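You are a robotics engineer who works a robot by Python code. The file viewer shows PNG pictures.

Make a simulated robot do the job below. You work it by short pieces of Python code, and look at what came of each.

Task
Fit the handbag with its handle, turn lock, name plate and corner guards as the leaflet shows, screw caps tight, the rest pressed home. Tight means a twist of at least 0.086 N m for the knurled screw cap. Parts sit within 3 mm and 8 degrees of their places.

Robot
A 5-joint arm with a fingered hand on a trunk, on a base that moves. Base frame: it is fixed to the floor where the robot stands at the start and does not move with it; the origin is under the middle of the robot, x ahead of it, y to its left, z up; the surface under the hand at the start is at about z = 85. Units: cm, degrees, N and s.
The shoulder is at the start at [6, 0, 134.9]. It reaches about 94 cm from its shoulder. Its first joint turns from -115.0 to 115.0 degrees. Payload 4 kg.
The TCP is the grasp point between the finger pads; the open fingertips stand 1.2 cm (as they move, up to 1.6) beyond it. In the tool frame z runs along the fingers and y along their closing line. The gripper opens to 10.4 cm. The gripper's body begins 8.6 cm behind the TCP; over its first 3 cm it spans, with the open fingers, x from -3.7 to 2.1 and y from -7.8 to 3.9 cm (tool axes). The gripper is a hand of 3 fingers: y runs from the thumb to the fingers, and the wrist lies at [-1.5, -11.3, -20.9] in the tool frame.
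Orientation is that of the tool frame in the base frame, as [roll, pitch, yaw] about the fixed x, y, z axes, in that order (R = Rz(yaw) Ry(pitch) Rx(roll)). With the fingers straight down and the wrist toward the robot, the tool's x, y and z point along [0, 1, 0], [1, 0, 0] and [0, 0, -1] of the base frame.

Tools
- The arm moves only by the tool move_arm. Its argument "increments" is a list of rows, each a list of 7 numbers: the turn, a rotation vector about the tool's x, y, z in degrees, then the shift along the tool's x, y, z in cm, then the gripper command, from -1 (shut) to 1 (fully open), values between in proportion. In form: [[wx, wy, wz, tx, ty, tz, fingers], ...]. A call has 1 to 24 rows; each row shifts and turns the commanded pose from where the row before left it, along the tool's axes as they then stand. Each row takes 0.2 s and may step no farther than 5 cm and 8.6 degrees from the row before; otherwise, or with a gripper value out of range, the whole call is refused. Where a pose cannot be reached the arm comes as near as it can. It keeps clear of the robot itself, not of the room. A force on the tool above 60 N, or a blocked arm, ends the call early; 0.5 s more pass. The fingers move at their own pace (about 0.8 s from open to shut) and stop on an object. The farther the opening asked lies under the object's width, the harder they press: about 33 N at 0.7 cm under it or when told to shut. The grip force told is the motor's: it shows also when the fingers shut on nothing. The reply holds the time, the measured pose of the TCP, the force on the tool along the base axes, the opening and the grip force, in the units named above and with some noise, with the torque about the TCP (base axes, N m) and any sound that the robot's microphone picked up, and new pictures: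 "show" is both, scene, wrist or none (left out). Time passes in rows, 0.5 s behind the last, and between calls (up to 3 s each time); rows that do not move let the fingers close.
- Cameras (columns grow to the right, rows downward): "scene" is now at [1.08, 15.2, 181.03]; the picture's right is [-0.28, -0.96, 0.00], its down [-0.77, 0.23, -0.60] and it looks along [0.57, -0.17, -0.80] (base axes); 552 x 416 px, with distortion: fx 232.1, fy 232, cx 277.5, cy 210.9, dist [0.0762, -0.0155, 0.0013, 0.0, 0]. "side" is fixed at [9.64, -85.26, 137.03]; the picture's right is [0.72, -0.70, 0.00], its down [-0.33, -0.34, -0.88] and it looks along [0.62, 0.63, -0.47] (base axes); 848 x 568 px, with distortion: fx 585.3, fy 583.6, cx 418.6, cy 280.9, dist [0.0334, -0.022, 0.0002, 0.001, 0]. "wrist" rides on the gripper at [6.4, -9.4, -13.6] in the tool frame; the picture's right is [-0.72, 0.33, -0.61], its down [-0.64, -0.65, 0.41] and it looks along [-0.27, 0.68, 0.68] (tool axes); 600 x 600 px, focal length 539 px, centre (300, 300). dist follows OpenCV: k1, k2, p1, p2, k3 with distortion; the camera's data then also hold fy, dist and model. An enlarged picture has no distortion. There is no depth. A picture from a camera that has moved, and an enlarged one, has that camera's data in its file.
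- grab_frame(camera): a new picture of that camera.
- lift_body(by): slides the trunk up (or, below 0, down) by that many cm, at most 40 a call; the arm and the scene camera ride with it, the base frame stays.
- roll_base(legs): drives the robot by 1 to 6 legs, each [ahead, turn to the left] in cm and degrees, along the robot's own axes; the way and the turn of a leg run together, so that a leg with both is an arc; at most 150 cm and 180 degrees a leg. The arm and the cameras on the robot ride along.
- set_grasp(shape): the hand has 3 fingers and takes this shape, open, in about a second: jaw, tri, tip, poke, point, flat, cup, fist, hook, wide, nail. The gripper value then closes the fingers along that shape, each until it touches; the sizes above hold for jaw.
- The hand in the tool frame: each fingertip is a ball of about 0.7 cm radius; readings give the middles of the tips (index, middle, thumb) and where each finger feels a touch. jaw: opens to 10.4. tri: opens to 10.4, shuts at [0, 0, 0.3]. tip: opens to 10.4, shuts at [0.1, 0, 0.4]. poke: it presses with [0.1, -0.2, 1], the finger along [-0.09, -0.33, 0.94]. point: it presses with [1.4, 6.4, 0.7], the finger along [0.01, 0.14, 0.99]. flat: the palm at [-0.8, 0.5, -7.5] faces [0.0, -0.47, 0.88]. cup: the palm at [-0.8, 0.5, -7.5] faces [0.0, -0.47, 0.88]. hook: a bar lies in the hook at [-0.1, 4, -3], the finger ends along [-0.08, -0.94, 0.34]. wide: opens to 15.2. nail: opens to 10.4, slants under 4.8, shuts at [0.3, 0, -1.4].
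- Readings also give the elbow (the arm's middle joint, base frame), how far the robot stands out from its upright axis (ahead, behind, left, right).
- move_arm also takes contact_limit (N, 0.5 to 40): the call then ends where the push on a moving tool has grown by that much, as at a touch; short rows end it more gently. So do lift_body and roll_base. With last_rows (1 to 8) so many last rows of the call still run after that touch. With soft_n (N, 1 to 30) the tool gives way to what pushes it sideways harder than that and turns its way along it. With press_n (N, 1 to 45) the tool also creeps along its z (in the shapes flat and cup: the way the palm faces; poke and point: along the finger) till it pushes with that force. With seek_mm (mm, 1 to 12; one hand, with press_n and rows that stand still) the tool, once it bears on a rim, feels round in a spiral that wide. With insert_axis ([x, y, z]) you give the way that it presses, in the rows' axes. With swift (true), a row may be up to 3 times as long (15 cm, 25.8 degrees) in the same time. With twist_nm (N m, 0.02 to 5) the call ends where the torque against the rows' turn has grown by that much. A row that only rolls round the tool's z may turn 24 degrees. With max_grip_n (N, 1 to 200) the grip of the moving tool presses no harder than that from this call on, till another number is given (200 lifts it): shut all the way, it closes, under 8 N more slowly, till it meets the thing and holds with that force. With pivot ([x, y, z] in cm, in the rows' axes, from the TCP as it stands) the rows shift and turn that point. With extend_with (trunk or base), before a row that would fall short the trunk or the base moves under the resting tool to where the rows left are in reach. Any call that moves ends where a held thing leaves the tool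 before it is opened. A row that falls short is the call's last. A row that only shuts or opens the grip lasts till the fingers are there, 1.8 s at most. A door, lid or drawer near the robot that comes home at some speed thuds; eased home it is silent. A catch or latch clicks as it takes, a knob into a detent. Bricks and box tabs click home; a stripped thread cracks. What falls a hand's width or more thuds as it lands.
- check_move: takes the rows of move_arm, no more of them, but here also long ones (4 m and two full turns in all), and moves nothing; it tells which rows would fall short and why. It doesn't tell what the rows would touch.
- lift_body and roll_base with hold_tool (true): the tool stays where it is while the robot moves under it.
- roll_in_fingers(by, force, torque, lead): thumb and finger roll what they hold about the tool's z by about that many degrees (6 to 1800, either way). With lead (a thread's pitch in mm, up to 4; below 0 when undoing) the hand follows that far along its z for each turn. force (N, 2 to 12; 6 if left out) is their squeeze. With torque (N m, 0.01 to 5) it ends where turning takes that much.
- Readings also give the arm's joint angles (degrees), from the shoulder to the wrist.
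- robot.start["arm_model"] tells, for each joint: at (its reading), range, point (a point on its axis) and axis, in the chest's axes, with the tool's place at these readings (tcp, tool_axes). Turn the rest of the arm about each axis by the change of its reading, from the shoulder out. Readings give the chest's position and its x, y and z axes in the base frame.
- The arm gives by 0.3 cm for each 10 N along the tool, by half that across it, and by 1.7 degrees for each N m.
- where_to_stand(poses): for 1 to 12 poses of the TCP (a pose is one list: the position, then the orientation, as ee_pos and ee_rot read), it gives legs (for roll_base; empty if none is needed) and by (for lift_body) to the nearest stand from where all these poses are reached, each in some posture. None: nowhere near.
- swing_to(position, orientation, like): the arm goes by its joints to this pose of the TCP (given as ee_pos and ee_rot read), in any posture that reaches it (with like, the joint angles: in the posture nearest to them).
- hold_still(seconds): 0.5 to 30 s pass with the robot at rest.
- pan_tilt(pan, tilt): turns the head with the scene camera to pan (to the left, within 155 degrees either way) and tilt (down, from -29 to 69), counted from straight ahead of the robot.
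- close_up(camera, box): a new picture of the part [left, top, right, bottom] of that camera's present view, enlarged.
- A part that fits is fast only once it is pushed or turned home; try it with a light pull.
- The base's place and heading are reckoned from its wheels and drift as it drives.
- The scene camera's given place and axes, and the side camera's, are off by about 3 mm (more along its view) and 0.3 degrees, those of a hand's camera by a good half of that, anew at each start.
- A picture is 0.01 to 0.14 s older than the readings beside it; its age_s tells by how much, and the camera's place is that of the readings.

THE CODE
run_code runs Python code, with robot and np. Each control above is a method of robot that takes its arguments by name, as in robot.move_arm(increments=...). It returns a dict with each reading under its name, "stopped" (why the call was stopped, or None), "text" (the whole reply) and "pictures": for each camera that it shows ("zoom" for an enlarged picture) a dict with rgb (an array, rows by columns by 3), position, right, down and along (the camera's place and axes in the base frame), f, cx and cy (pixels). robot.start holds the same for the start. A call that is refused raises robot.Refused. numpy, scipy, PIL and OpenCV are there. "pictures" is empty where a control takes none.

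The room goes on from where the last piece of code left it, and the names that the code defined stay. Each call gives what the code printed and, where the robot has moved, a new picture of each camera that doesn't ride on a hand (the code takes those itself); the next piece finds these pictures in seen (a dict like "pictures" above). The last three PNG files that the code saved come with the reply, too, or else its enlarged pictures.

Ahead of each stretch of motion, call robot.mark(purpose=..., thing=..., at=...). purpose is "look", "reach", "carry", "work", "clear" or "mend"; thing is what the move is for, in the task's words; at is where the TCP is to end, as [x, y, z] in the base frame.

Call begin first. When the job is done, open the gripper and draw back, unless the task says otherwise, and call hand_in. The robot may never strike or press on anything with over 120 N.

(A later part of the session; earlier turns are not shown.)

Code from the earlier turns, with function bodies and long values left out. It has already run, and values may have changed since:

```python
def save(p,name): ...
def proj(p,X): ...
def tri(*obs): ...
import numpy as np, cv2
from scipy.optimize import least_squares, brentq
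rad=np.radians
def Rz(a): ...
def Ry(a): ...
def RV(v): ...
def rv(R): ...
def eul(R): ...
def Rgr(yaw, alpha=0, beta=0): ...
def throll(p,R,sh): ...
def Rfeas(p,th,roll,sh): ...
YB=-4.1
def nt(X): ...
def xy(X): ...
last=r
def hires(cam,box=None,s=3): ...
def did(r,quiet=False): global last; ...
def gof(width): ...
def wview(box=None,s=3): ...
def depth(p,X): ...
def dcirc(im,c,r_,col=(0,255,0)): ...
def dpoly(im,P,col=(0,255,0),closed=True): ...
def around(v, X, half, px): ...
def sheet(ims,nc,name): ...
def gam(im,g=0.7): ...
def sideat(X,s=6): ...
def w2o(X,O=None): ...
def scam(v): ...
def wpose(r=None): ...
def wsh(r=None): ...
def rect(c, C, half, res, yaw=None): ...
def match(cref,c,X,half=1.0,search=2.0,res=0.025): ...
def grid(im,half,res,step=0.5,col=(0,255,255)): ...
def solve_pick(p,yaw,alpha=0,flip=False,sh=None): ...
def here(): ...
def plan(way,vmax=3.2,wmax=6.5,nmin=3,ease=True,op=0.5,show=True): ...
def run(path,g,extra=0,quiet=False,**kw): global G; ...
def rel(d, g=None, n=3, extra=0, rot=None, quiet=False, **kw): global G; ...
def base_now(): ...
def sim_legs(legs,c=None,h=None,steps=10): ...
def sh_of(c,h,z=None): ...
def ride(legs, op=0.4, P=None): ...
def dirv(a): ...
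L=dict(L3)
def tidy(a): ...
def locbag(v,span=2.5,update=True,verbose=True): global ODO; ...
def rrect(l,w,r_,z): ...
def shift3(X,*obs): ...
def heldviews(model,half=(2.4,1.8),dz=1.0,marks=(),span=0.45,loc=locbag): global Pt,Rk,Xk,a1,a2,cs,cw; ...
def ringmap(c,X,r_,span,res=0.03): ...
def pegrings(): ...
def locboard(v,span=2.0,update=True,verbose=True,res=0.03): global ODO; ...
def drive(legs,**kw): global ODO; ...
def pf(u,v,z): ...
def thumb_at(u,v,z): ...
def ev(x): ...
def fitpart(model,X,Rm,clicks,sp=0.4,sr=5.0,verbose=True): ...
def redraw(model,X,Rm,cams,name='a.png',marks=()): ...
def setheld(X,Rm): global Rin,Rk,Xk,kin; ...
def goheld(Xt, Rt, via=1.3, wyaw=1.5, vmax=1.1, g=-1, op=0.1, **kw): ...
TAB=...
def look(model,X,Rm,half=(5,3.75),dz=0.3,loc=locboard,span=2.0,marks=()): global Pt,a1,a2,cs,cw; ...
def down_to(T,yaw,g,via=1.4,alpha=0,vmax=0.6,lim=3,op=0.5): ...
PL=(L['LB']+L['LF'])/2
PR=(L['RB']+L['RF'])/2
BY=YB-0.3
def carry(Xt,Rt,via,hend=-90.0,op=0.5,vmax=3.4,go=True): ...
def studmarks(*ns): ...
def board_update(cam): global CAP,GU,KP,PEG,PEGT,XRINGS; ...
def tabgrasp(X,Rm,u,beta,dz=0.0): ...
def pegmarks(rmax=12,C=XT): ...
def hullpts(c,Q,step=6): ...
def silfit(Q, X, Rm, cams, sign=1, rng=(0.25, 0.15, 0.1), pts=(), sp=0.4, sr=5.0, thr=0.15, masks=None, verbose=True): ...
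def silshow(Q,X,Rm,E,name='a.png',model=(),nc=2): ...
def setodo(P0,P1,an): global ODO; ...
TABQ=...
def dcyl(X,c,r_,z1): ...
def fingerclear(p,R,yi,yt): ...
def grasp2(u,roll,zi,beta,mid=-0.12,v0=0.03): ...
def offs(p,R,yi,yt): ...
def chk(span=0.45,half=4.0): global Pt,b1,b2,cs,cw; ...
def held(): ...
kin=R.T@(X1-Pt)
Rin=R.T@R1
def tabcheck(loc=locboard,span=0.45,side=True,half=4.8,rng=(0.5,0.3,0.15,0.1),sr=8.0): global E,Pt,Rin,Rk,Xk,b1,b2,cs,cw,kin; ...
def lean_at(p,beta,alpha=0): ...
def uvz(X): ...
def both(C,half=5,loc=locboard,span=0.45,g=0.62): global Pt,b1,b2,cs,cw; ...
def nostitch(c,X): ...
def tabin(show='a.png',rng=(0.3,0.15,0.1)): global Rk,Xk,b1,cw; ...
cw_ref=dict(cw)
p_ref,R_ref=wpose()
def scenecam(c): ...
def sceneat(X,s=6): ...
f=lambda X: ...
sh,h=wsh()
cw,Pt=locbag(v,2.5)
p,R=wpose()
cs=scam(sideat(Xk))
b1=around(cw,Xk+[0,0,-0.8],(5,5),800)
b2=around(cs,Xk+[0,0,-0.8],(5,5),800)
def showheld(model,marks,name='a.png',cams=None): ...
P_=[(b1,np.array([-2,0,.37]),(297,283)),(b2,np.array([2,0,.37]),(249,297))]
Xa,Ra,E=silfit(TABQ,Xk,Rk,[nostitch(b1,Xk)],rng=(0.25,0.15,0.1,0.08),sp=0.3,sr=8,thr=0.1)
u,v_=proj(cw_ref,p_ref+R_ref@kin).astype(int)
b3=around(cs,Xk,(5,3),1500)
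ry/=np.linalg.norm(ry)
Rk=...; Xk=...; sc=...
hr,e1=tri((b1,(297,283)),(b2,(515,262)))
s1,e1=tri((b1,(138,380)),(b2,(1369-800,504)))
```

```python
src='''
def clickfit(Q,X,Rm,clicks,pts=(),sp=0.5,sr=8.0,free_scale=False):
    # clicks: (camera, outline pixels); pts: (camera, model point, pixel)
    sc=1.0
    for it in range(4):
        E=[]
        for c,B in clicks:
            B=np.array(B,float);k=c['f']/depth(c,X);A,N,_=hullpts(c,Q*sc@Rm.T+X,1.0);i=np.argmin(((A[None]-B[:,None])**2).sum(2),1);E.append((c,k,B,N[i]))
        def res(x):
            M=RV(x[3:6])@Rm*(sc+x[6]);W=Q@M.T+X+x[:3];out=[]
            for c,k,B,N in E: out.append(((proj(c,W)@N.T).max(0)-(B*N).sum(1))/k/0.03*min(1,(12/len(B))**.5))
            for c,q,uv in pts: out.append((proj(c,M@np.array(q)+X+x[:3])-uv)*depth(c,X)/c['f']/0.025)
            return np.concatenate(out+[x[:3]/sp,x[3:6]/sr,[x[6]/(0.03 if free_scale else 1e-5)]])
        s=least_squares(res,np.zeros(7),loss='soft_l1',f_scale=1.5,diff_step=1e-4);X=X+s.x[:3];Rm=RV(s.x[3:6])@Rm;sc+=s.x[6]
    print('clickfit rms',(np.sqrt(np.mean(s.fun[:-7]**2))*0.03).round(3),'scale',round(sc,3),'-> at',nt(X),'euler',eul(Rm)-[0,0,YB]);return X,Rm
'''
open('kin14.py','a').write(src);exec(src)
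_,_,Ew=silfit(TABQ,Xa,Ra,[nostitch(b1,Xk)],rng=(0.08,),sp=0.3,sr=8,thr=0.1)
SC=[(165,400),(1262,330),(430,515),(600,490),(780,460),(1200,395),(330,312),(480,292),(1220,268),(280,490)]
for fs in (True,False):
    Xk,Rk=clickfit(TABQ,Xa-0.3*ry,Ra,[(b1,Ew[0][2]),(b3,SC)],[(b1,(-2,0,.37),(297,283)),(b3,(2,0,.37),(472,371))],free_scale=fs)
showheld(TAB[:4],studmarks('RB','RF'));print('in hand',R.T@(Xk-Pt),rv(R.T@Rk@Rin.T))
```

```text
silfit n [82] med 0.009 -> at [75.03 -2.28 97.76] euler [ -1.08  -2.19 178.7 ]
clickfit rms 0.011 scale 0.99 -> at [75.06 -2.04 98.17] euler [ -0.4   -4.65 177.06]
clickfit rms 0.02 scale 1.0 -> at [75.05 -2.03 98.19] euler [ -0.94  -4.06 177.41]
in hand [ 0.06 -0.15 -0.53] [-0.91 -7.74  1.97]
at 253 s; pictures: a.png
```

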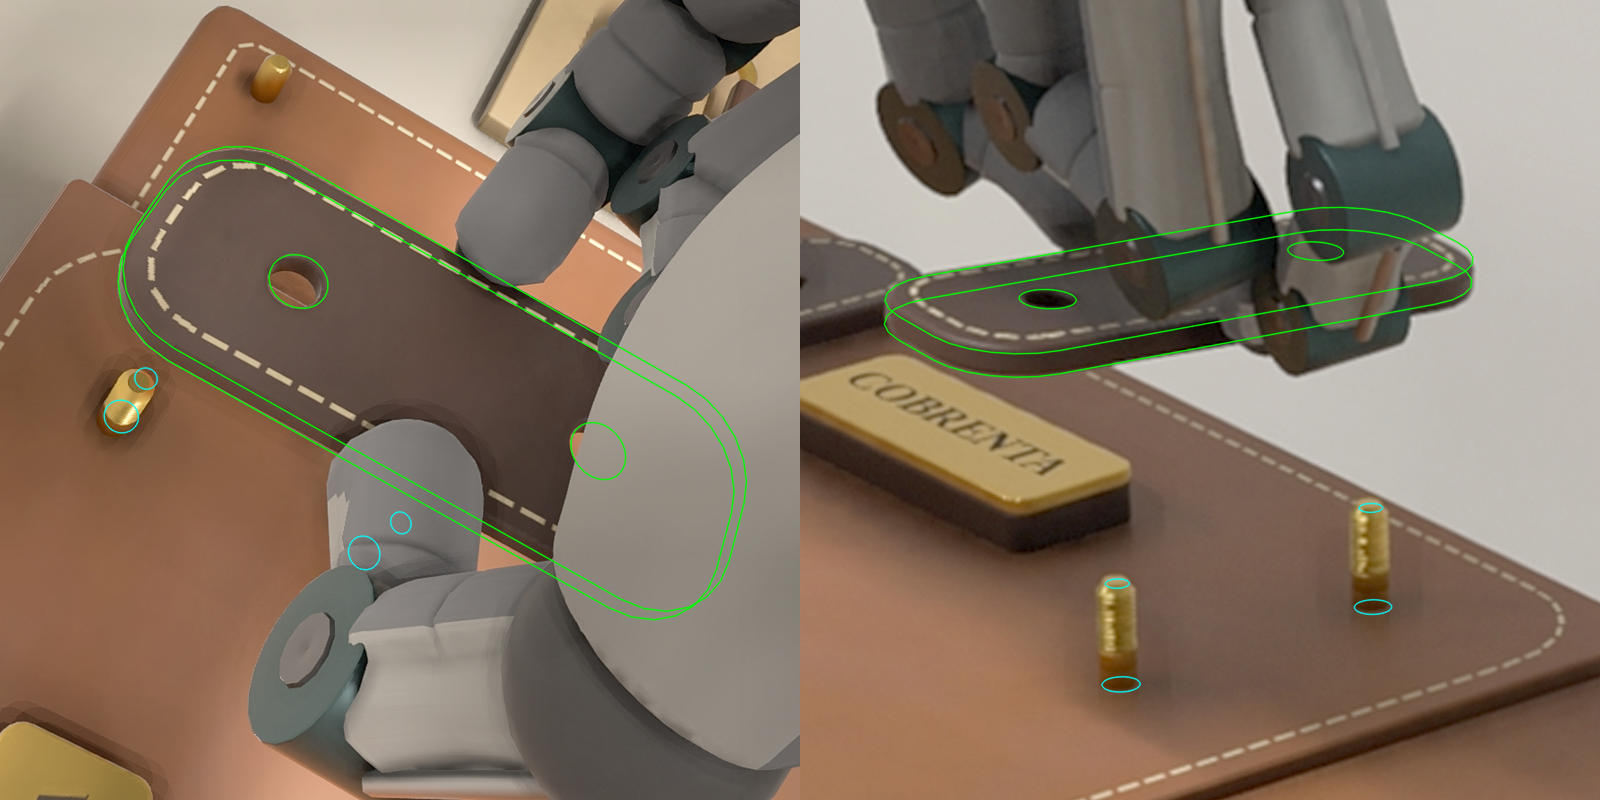

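```python
setheld(Xk,Rk);dS=xy([0.06,0.09,0])
r=goheld(PR+dS+[0,0,0.5],Rz(BY+180),via=1.2,wyaw=6,op=0.3)
def heldlook(model,marks,half=4.6,dz=0,span=0.45,loc=locbag):
    global cw,cs,Pt,Xk,Rk,b1,b2
    v=wview();cw,Pt=loc(v,span);R=wpose()[1];Xk=Pt+R@kin;Rk=R@Rin;cs=scam(sideat(Xk));print('part at',nt(Xk),eul(Rk)-[0,0,YB])
    b1=around(cw,Xk+[0,0,dz],(half,half),800);b2=around(cs,Xk+[0,0,dz],(half,half),800);showheld(model,marks)
heldlook(TAB[:4],studmarks('RB','RF'),4.2)
```

```text
left over (n,t,z deg) [-1.21  4.48 -0.1 ]
rows 6 clear {'fore': 14.2, 'upper': 18.7, 'hand': 16.6, 'cam': 24.4, 'tip': 28.2, 'fing': 23.0} qmin [-87.  69.  55.  14.  21.  65.] qmax [-86.4  71.5  56.3  17.8  22.4  64.9]
t 255.0 pos [77.31, -2.0, 94.84] rot [179.8, -13.2, 2.1] F [0.1, 0.4, 0.4] M [0.02, 0.01, 0.0] w 2.36 gf 4.8 stop None
  q [-87.1, 72.3, 0.0, 54.1, 0.0, 14.3, 21.1] base [55.59, 72.74, -158.3] chest [55.63, 72.2, 125.88] -158.33 tips [[0.21, 1.73, -1.33], [-0.82, -0.3, -5.66], [0.22, -2.12, -1.46]] {'touch': [[-0.19, 1.48, -0.84], None, [-0.12, -1.59, -0.69]], "joints allow a turn about the tool's z of": [0.0, 0.0]}
  nt [76.21 -2.22 94.75] err [ 0.14 -0.18  0.12] rot err [ 0.15 -0.1  -0.07]
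locbag n 43 of 84 rms 0.017 shift [-0.11  0.04  0.05] rot [ 0.02  0.02 -0.03]
part at [76.04 -2.03 95.33] [  1.08  -4.39 179.43]
at 255 s; pictures: scene, side, a.png
```

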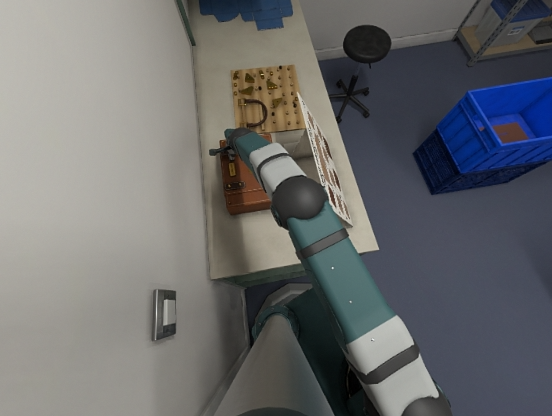

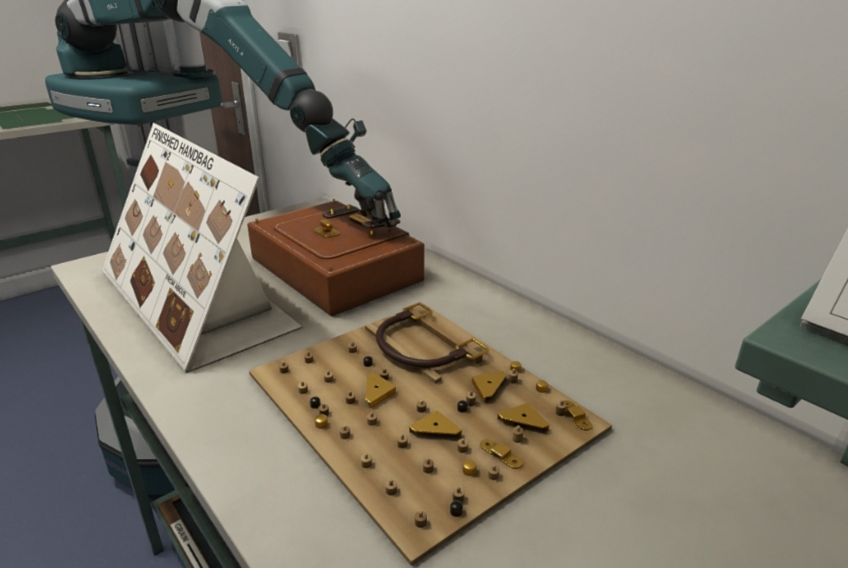

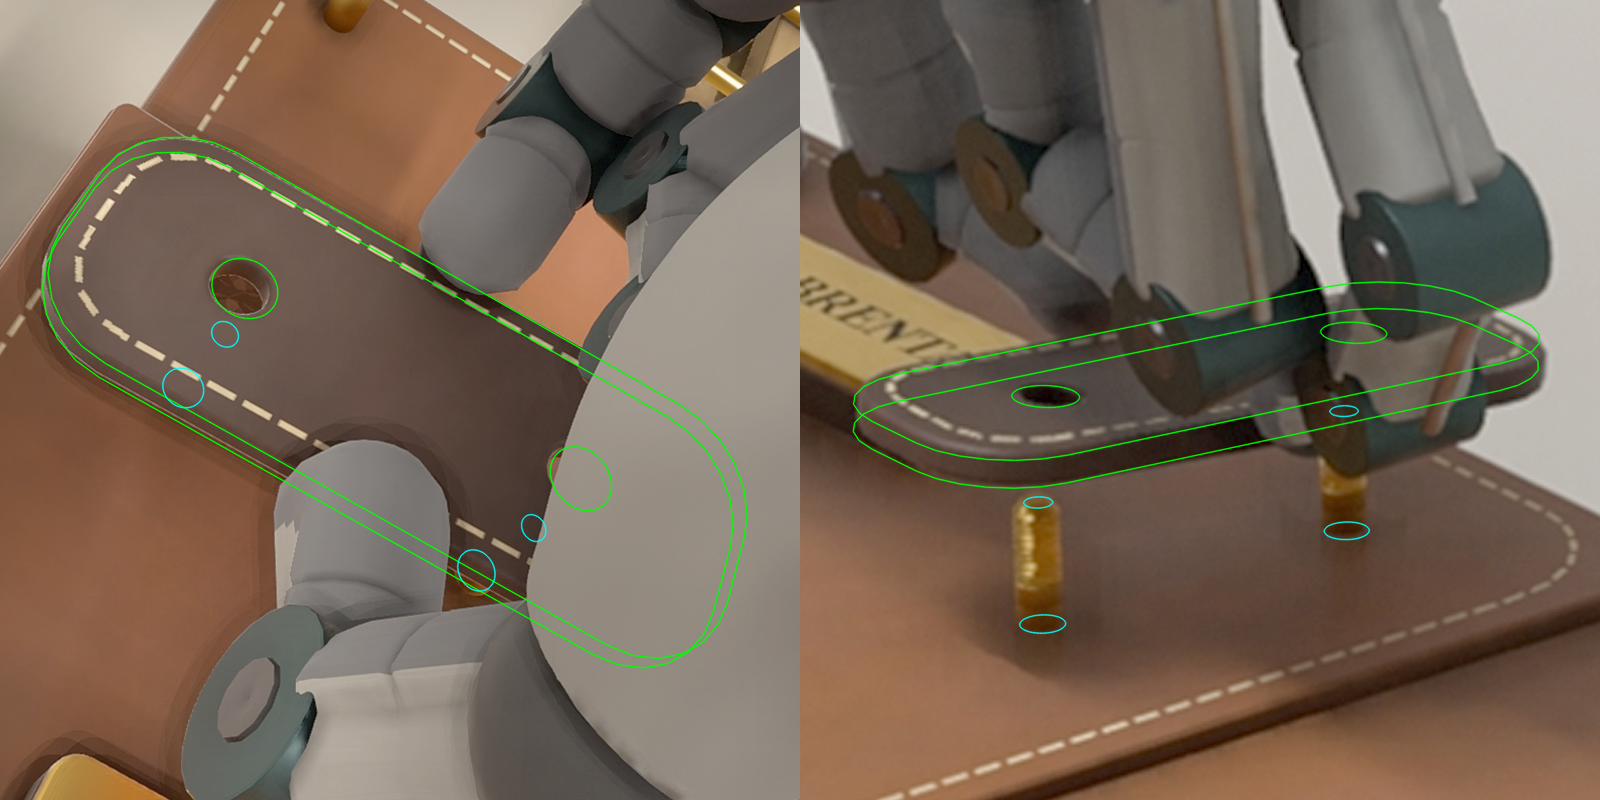

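```python
p,th,ro=here();z0=p[2];d=xy([-0.04,0.14,0])
pts=[p+d*0.7+[0,0,-0.1],p+d+[0,0,-0.22]]+[p+d+[0,0,-z] for z in (0.4,0.6,0.8,1.05,1.3,1.55,1.75)]
r=run([(q,Rfeas(q,th,ro,sh)) for q in pts],-1,contact_limit=2.0);held();print('down',z0-wpose()[0][2])
heldlook(TAB[:4],studmarks('RB','RF'),4.2)
```

```text
t 257.6 pos [77.26, -1.86, 93.07] rot [179.8, -13.2, 2.1] F [-1.4, -1.0, 1.2] M [0.05, 0.02, 0.04] w 2.38 gf 4.8 stop stopped in row 9: the force on the tool changed by as much as was asked; the commanded pose now lies on the row's line, as far along as the tool got
  q [-87.1, 74.1, 0.0, 53.5, 0.0, 13.2, 21.1] base [55.58, 72.74, -158.3] chest [55.61, 72.2, 125.88] -158.33 tips [[0.21, 1.73, -1.33], [-0.82, -0.3, -5.66], [0.22, -2.12, -1.46]] {'touch': [[-0.11, 1.56, -0.84], None, [-0.09, -1.74, -0.71]], "joints allow a turn about the tool's z of": [0.0, 0.0], 'stopped in row 9': "the force on the tool changed by as much as was asked; the commanded pose now lies on the row's line, as far along as the tool got"}
STOPPED stopped in row 9: the force on the tool changed by as much as was asked; the commanded pose now lies on the row's line, as far along as the tool got
  nt [76.03 -2.   93.01] err [-0.03  0.04  0.01] rot err [ 0.06 -0.01  0.19]
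touch [[-0.11, 1.56, -0.84], None, [-0.09, -1.74, -0.71]] tips [[0.21, 1.73, -1.33], [-0.82, -0.3, -5.66], [0.22, -2.12, -1.46]] w 2.38
down 1.7436143231214203
locbag n 45 of 89 rms 0.016 shift [0.02 0.01 0.01] rot [0.02 0.   0.05]
part at [75.98 -1.85 93.55] [  1.02  -4.4  179.48]
at 258 s; pictures: scene, side, a.png
```

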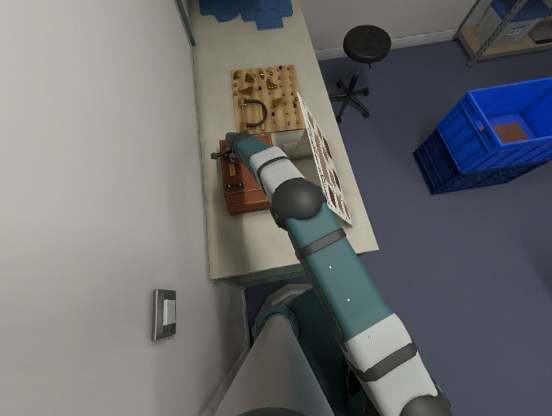

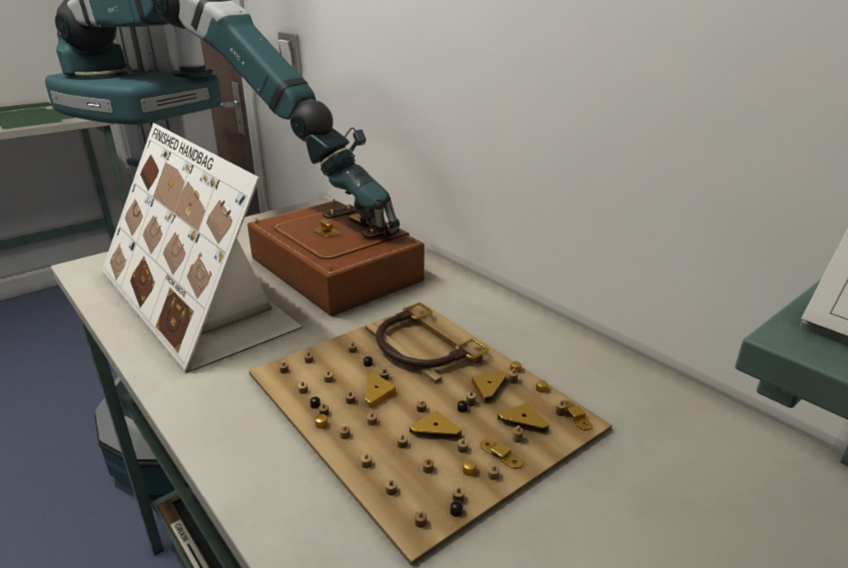

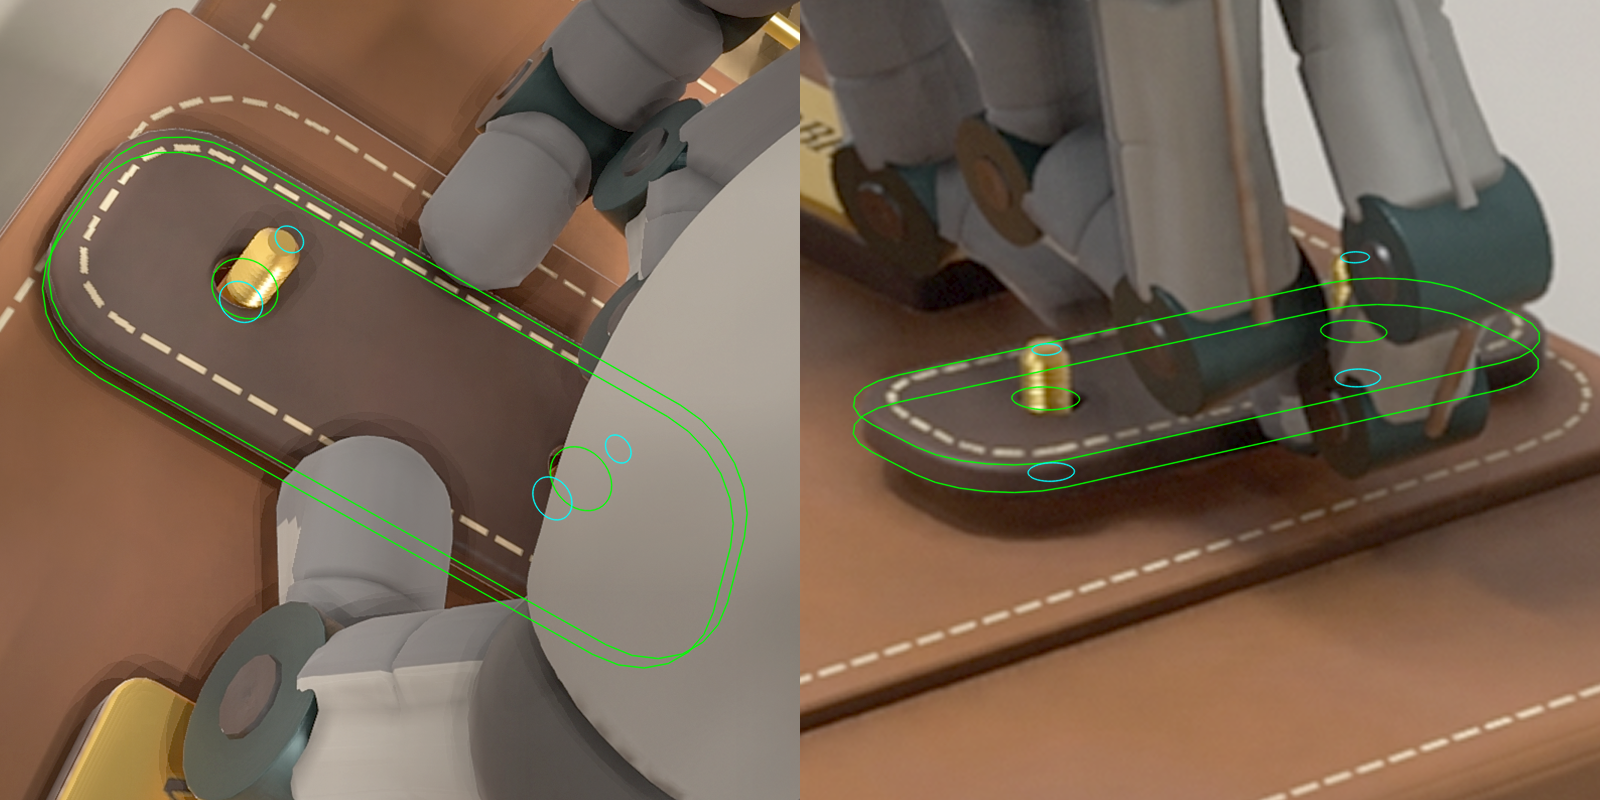

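```python
sh,h=wsh();pc=sh+dirv(h+97)*58;pc[2]=118
robot.mark(purpose='clear',thing='leather tab',at=[float(x) for x in w2o(pc)])
r=rel([0,0,0.1],g=gof(3.6),n=1,extra=1,quiet=True)
p,th,ro=here()
path=plan([(p+[0,0,3.0],th,ro),(pc,37,0)],vmax=4.0,op=0.4)
r=run(path,gof(3.6),quiet=True)
cs=scam(sideat(PR));b2=around(cs,(PR+PL)/2+[0,0,-1],(10,5),1500);im=gam(b2['rgb'],0.65)
for P in (PR,PL):
    dpoly(im,proj(b2,TAB[0]@Rz(BY).T+np.r_[P[:2],93.36]))
save(im,'a.png')
H0=xy([64.5,-26.3,87.1]);ch=scam(hires('side',[360,290,510,390],6));save(gam(around(ch,H0,(10.5,6.5),1500)['rgb'],0.7),'b.png')
save(grid(gam(rect(ch,H0,(10.5,9),0.015),0.7),(10.5,9),0.015,1.0),'c.png')
```

```text
nt [76.12 -2.   93.17] stop None
rows 11 clear {'fore': 14.2, 'upper': 18.7, 'hand': 16.6, 'cam': 25.0, 'tip': 25.7, 'fing': 23.3} qmin [-95.  20.  55.  14.  -0.  48.] qmax [-87.1  71.6 104.4  18.1  21.1  65. ]
  nt [ 77.14  19.15 117.7 ] err [-0.17  0.23 -0.3 ] rot err [-0.42 -0.16 -0.08]
at 261 s; pictures: scene, side, a.png, b.png, c.png
```

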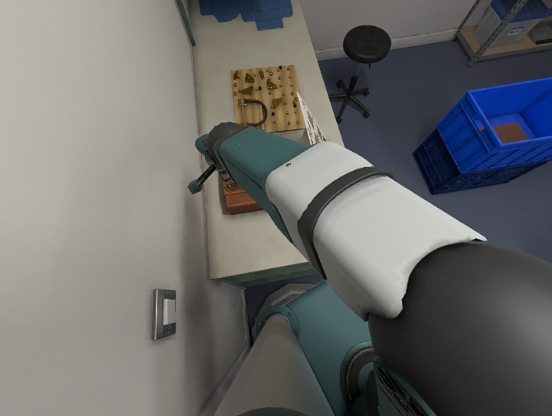

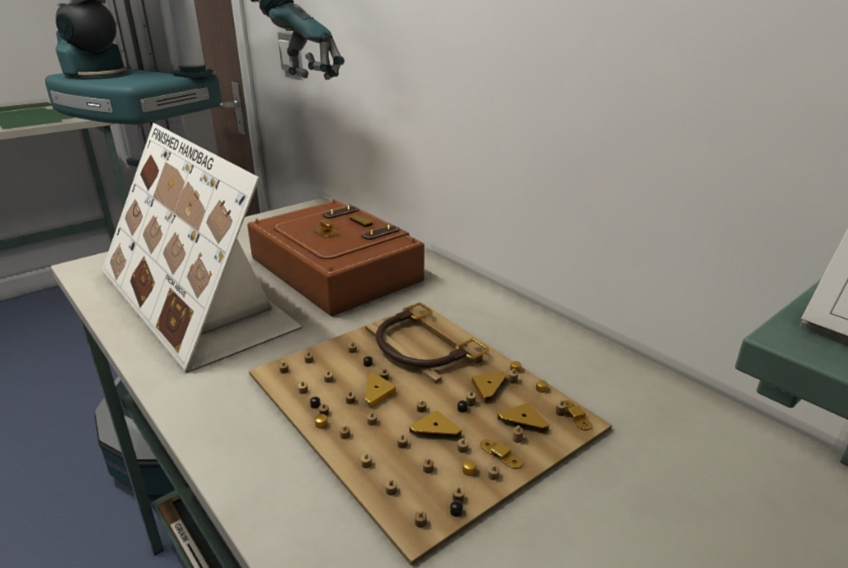

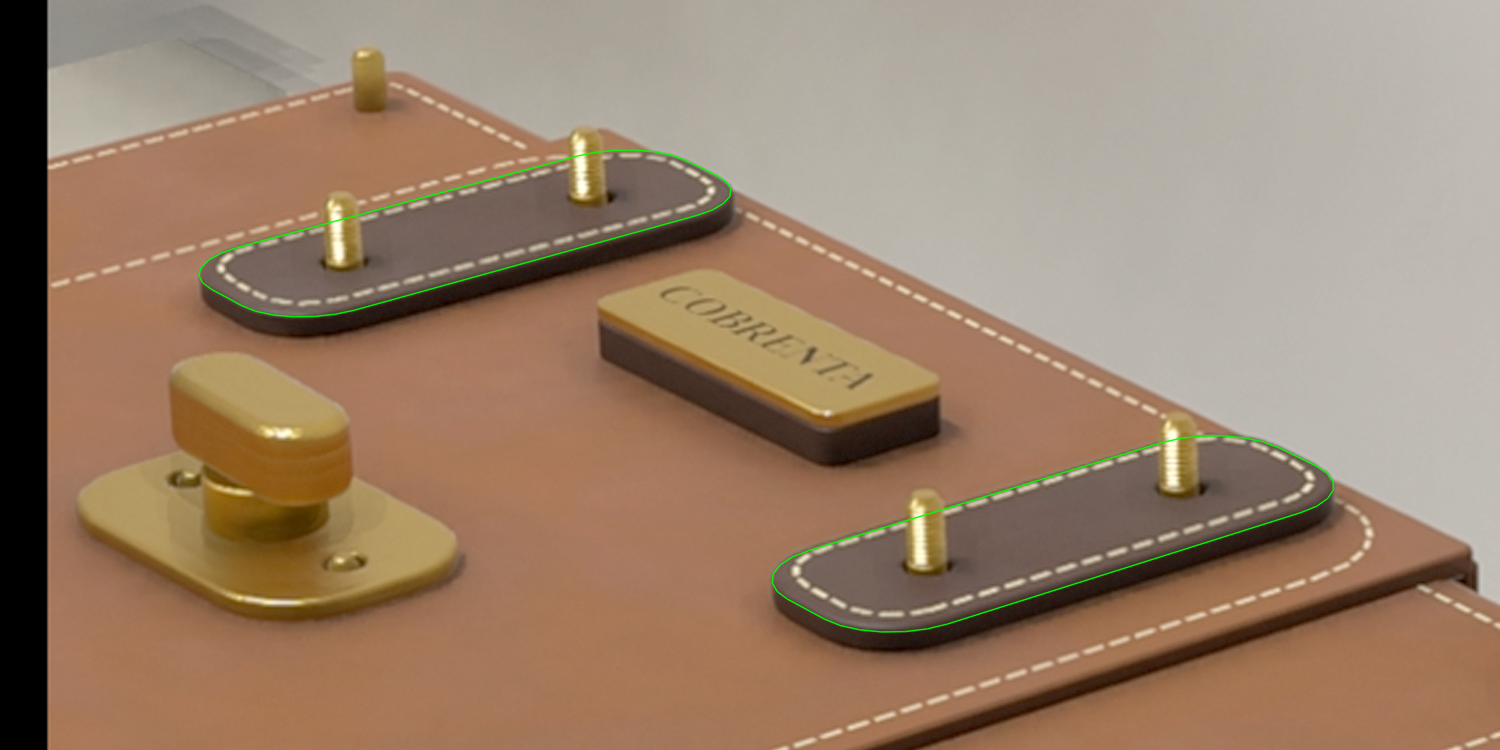

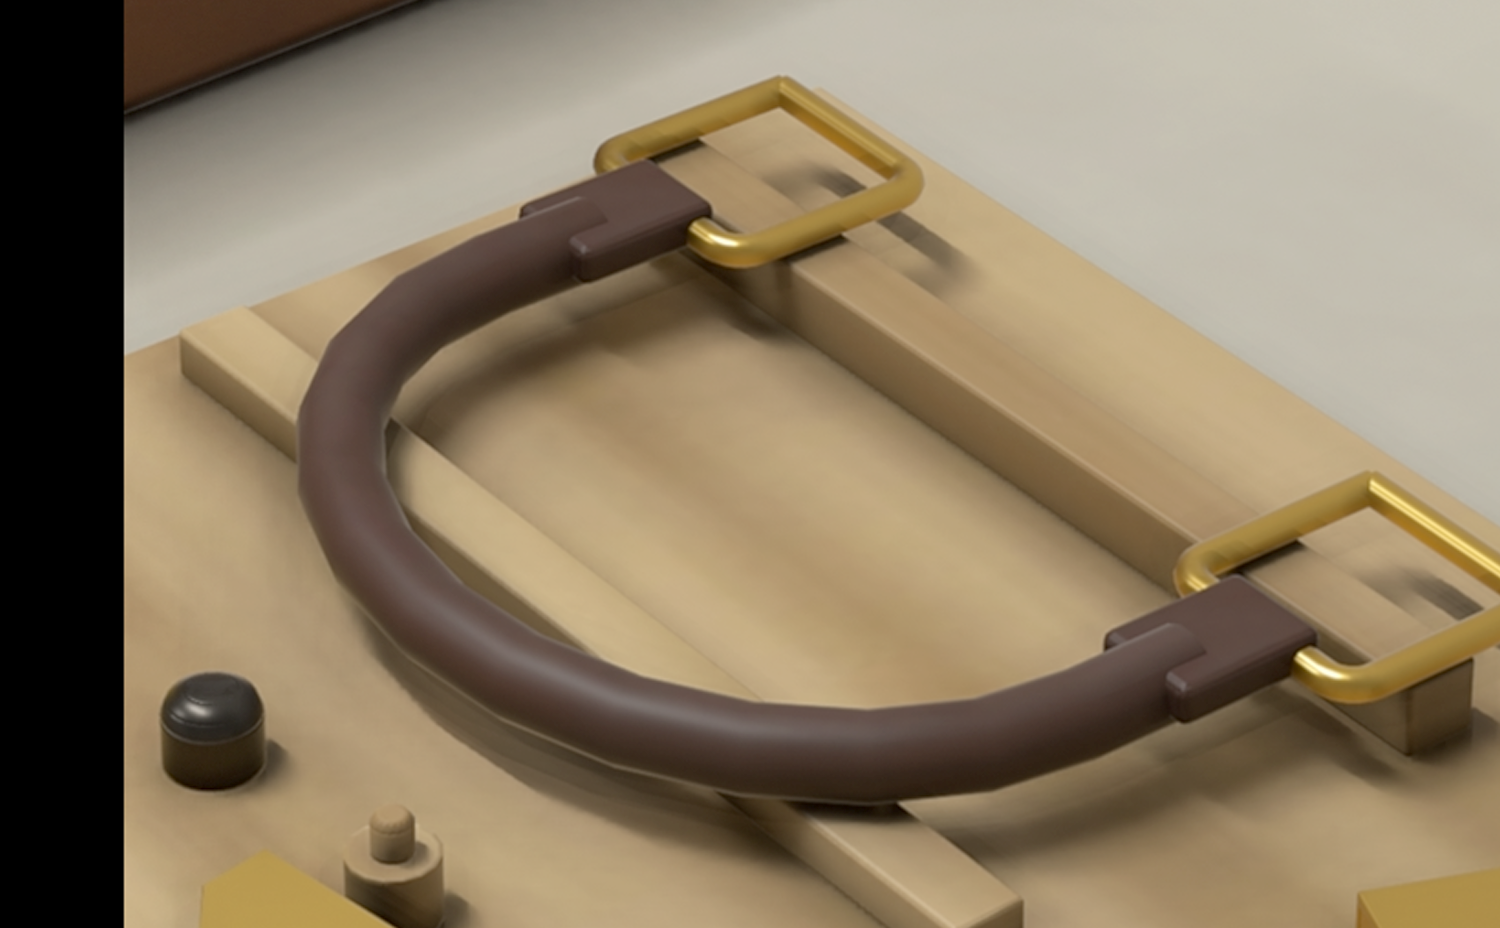

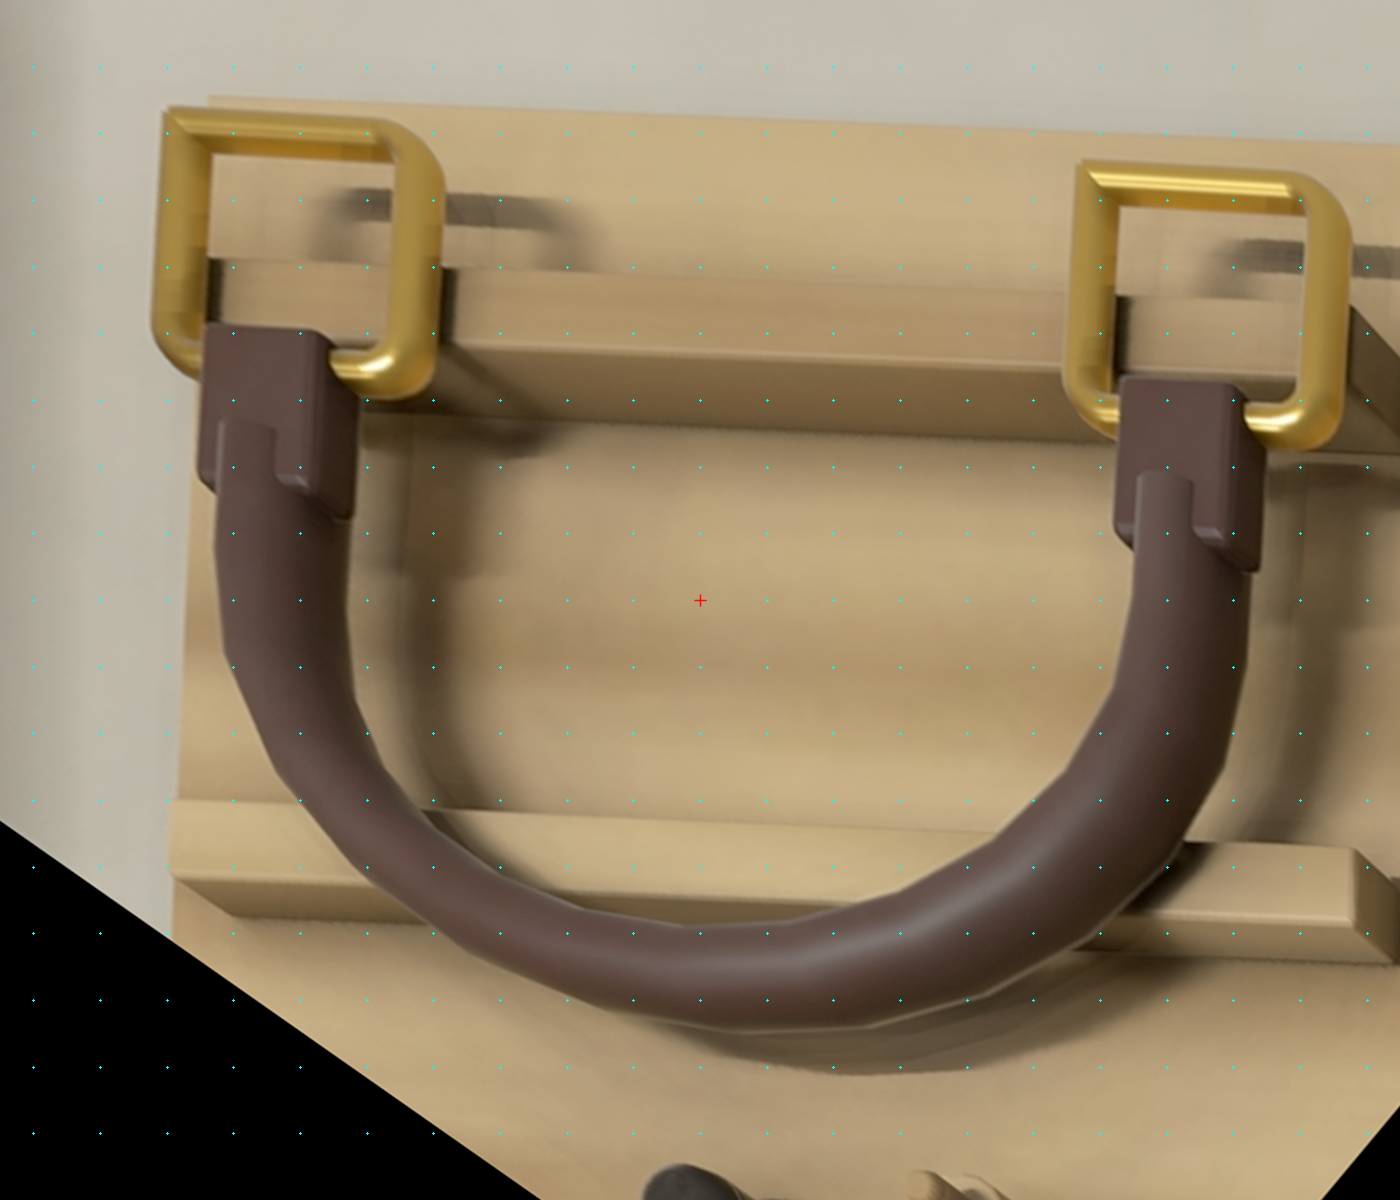

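```python
def tube(P,r_,n=12):
    return np.vstack([p+r_*np.array([np.cos(a)*np.cos(b),np.sin(a)*np.cos(b),np.sin(b)]) for p in P for a in rad(np.arange(0,360,45)) for b in rad([-60,-20,20,60])])
# handle model: origin midway between the rear bars, x toward the rear, z=0 its mid-plane
RING=lambda s:np.array([[0,1.77,0],[0,-1.77,0],[-3.48,-1.77,0],[-3.48,1.77,0]])+[0,s*6.84,0]
a_=rad(np.linspace(-90,90,25));BOW=np.vstack([[[-4.6,-6.84,0]],np.c_[-5.6-6.7*np.cos(a_),6.84*np.sin(a_),0*a_],[[-4.6,6.84,0]]])
HAND=[RING(1),RING(-1),BOW]
XH=xy([71.09,-27.11,87.1]);RH=Rz(YB-3.35)
b2=around(ch,H0,(10.5,6.5),1500);im=gam(b2['rgb'],0.7)
for m in HAND: dpoly(im,proj(b2,m@RH.T+XH),closed=len(m)==4)
save(im,'a.png')
AP=XH+RH@[-12.3,0,0];RG=Rgr(YB-3.35,3,0);pG=AP+[0,0,0.1]-RG@np.array([0.02,-0.05,0.55]);print(nt(AP),nt(pG))
def legs_to(pre,p,R,turn=0.0):
    c,h=sim_legs(pre)[-1] if pre else base_now()
    f=lambda d:throll(p,R,sh_of(*sim_legs([[d,turn]],c,h)[-1]))[2]
    d0=c[1]-nt(p)[1];ds=np.linspace(d0-70,d0+70,57);fs=[f(d) for d in ds];i=min([i for i in range(56) if fs[i]*fs[i+1]<=0],key=lambda i:abs(ds[i]-d0))
    return pre+[[brentq(f,ds[i],ds[i+1]),turn]]
c,h=base_now();print(c,h)
legs=legs_to([[0,-195.3-h],[26.3,15.5],[54.5,92.5]],pG,RG,-1.0);ride(legs,0.4)
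print('corner clearance',min(np.linalg.norm(c_-[29.2,41.9]) for c_,_ in sim_legs(legs))-28.6)
```

```text
[ 58.81 -26.39  87.1 ] [ 58.89 -26.42  87.75]
[56.78 72.72] -160.15689707415893
legs [[0.0, -35.1], [26.3, 15.5], [54.5, 92.5], [59.3, -1.0]] end base [ -0.55 -18.43] -88.3 tcp [ 56.69 -15.77 117.7 ] clear {'fore': 22.8, 'upper': 34.8, 'hand': 11.5, 'cam': 17.7, 'tip': 4.8, 'fing': 8.5}
corner clearance 3.4726511569024723
at 261 s; pictures: a.png
```

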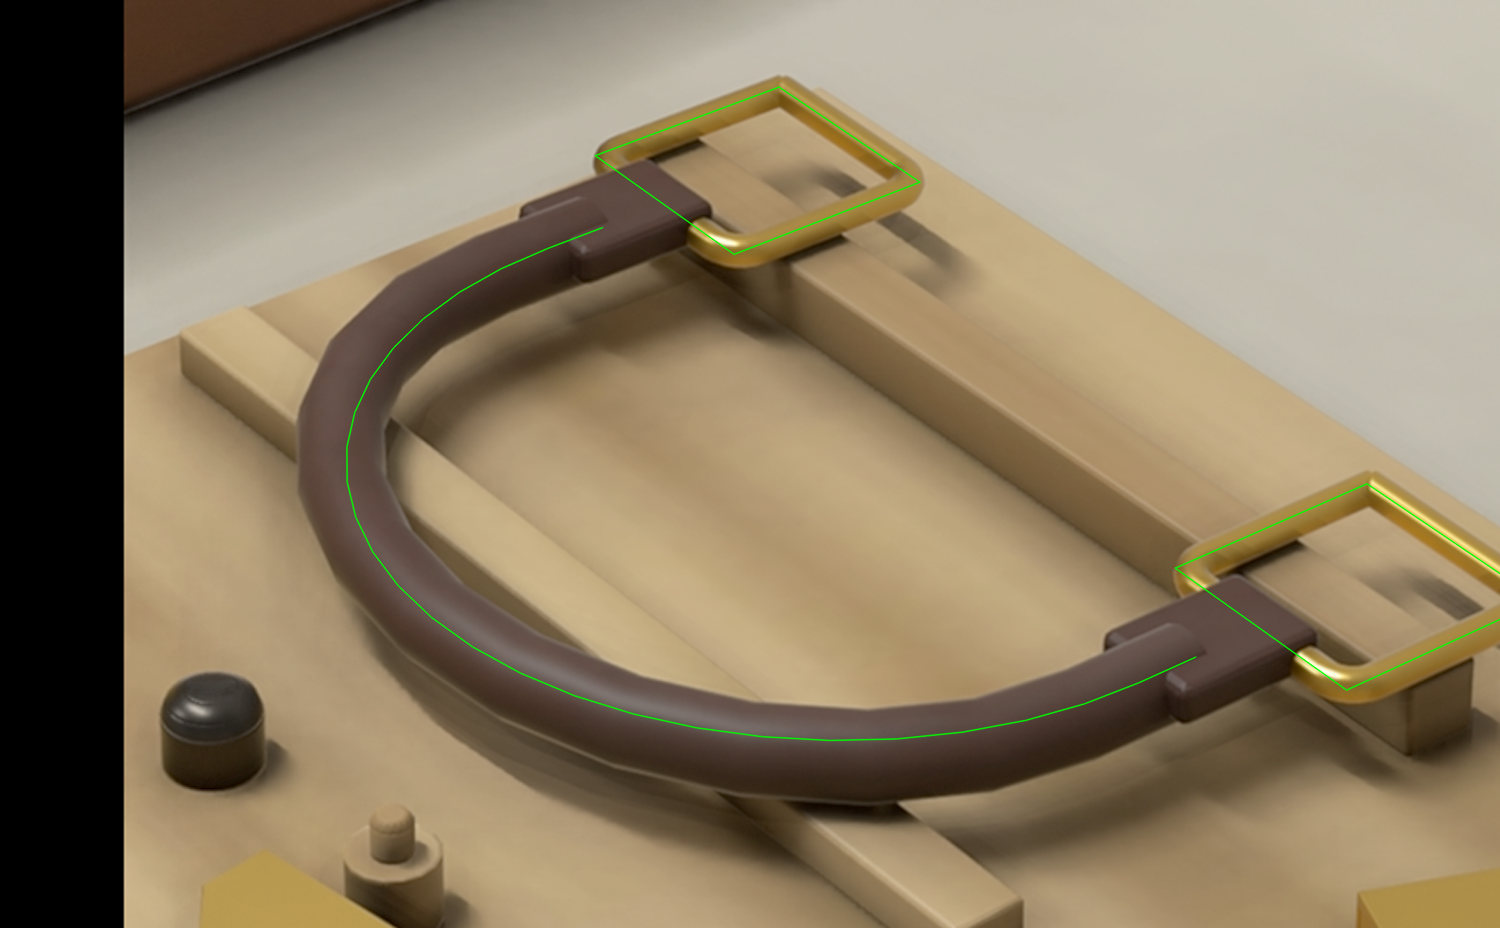

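```python
legs=legs_to([[0,-195.0-h],[26.3,15.2],[55.0,91.8]],pG,RG,-1.0);ride(legs,0.4)
robot.mark(purpose='reach',thing='handle',at=[float(x) for x in w2o(pG)])
did(robot.set_grasp(shape='tip'),True);G=1
r=drive(legs);print(last.get('cut short'))
def locscene(C,z,ref,half=4.0,search=4.0):
    c=sceneat(C);X=np.r_[C[:2],z];Y,s=match(ref,c,X,half,search,0.06);return c,Y-X,s
c=sceneat(xy([52,-40,86]));C=xy([54,-40,86.7]);im=gam(rect(c,C,(20,17),0.035),0.75)
f=lambda X:np.array([20/0.035-nt(X-C)[1]/0.035,17/0.035-nt(X-C)[0]/0.035])
for X,r_ in pegrings(): dcirc(im,f(X),r_/0.035,(0,255,255))
save(im,'a.png')
```

```text
legs [[0.0, -34.8], [26.3, 15.2], [55.0, 91.8], [58.9, -1.0]] end base [ -1.88 -18.35] -89.0 tcp [ 55.39 -16.38 117.7 ] clear {'fore': 22.8, 'upper': 34.8, 'hand': 11.5, 'cam': 17.7, 'tip': 4.8, 'fing': 8.5}
t 272.6 pos [56.25, -15.58, 117.73] rot [179.7, 0.0, 97.0] F [-0.2, -0.1, 0.5] M [0.0, -0.02, -0.01] w 9.24 gf 0.0 stop None
  q [-95.5, 20.5, 0.0, 105.5, 0.0, 16.7, 0.1] base [-1.18, -18.34, -88.5] chest [-1.1, -18.16, 125.96] -88.51 tips [[-0.03, 5.82, 0.26], [-0.94, -0.37, -4.75], [0.05, -5.95, 0.1]] {'cut short': 'leg 3'}
  base [ -4.29 -18.  ] -89.36232524876536 tcp [ 53.06 -16.3  117.75]
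leg 3
at 273 s; pictures: scene, side, a.png
```

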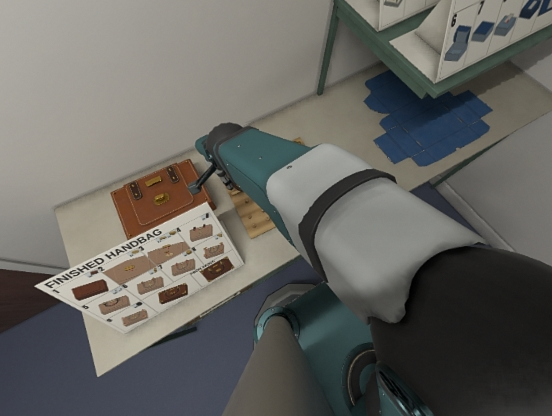

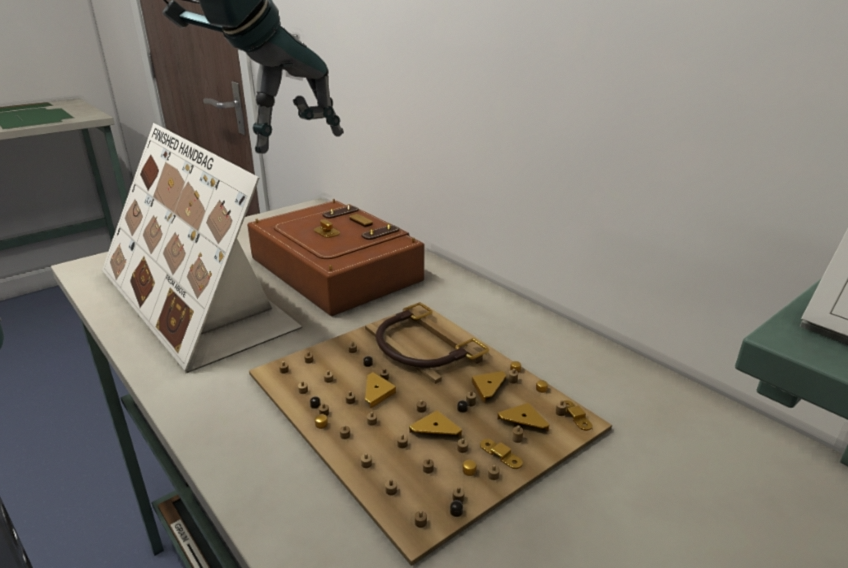

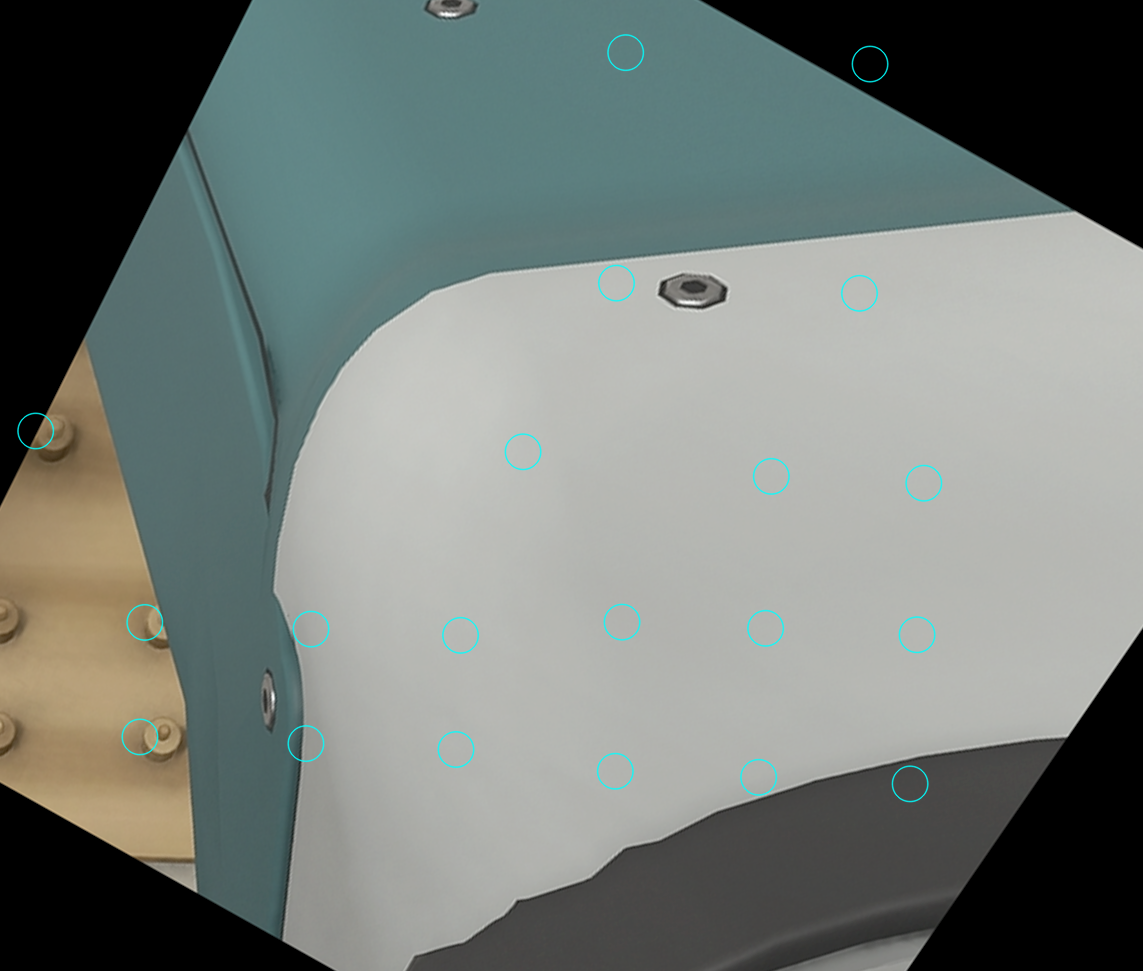

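```python
setodo(wpose()[0],wpose()[0]+xy([0.05,0.72,0]),0)
R,th,ro,b=solve_pick(pG,YB-3.35,3);print(b)
path=plan([(pG+xy([-1,1.5,12]),th,ro),(pG+[0,0,3.2],th,ro)],vmax=4.0,op=0.4)
r=run(path,np.linspace(0.8,gof(2.0),len(path)),extra=1)
v=wview();cw,Pt=locboard(v,1.5);cs=scam(hires('side',[360,290,510,390],6));print(nt(Pt))
def handshow(X,Rm,cams,C,halves,name='a.png',marks=()):
    ims=[];cc=[]
    for c,hf in zip(cams,halves):
        c2=around(c,C,hf,900);im=gam(c2['rgb'],0.65);cc.append(c2)
        for m in HAND: dpoly(im,proj(c2,m@Rm.T+X),closed=len(m)==4)
        for m in marks: dpoly(im,proj(c2,m),(0,255,255))
        ims.append(im)
    sheet(ims,2,name);return cc
b1,b2=handshow(XH,RH,[cw,cs],XH+RH@[-7,0,0],[(11,11),(10,10)])
```

```text
0.5630621388121583
rows 9 clear {'fore': 13.6, 'upper': 34.0, 'hand': 11.3, 'cam': 6.4, 'tip': 7.8, 'fing': 9.7} qmin [-94.  22.  89.  -2.  -1.  48.] qmax [-85.2  58.3 104.9  16.2  -0.1  54.6]
t 277.7 pos [62.25, -26.25, 90.85] rot [-177.1, 0.7, 87.8] F [1.5, 0.6, 0.1] M [-0.03, -0.03, 0.02] w 2.45 gf 1.7 stop None
  q [-85.3, 58.3, 0.0, 89.8, 0.0, -2.2, -1.2] base [-1.18, -18.34, -88.5] chest [-1.09, -18.17, 125.99] -88.53 tips [[0.0, 1.81, 0.43], [-0.9, -0.41, -4.75], [0.01, -2.07, 0.22]] {"joints allow a turn about the tool's z of": [0.0, 0.0]}
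  nt [ 58.88 -26.33  90.95] err [-0.    0.08 -0.  ] rot err [-0.13 -0.09  0.25]
locboard failed 1 [-0.3   0.47  0.  ]
[ 58.88 -26.33  90.95]
at 278 s; pictures: scene, side, a.png
```

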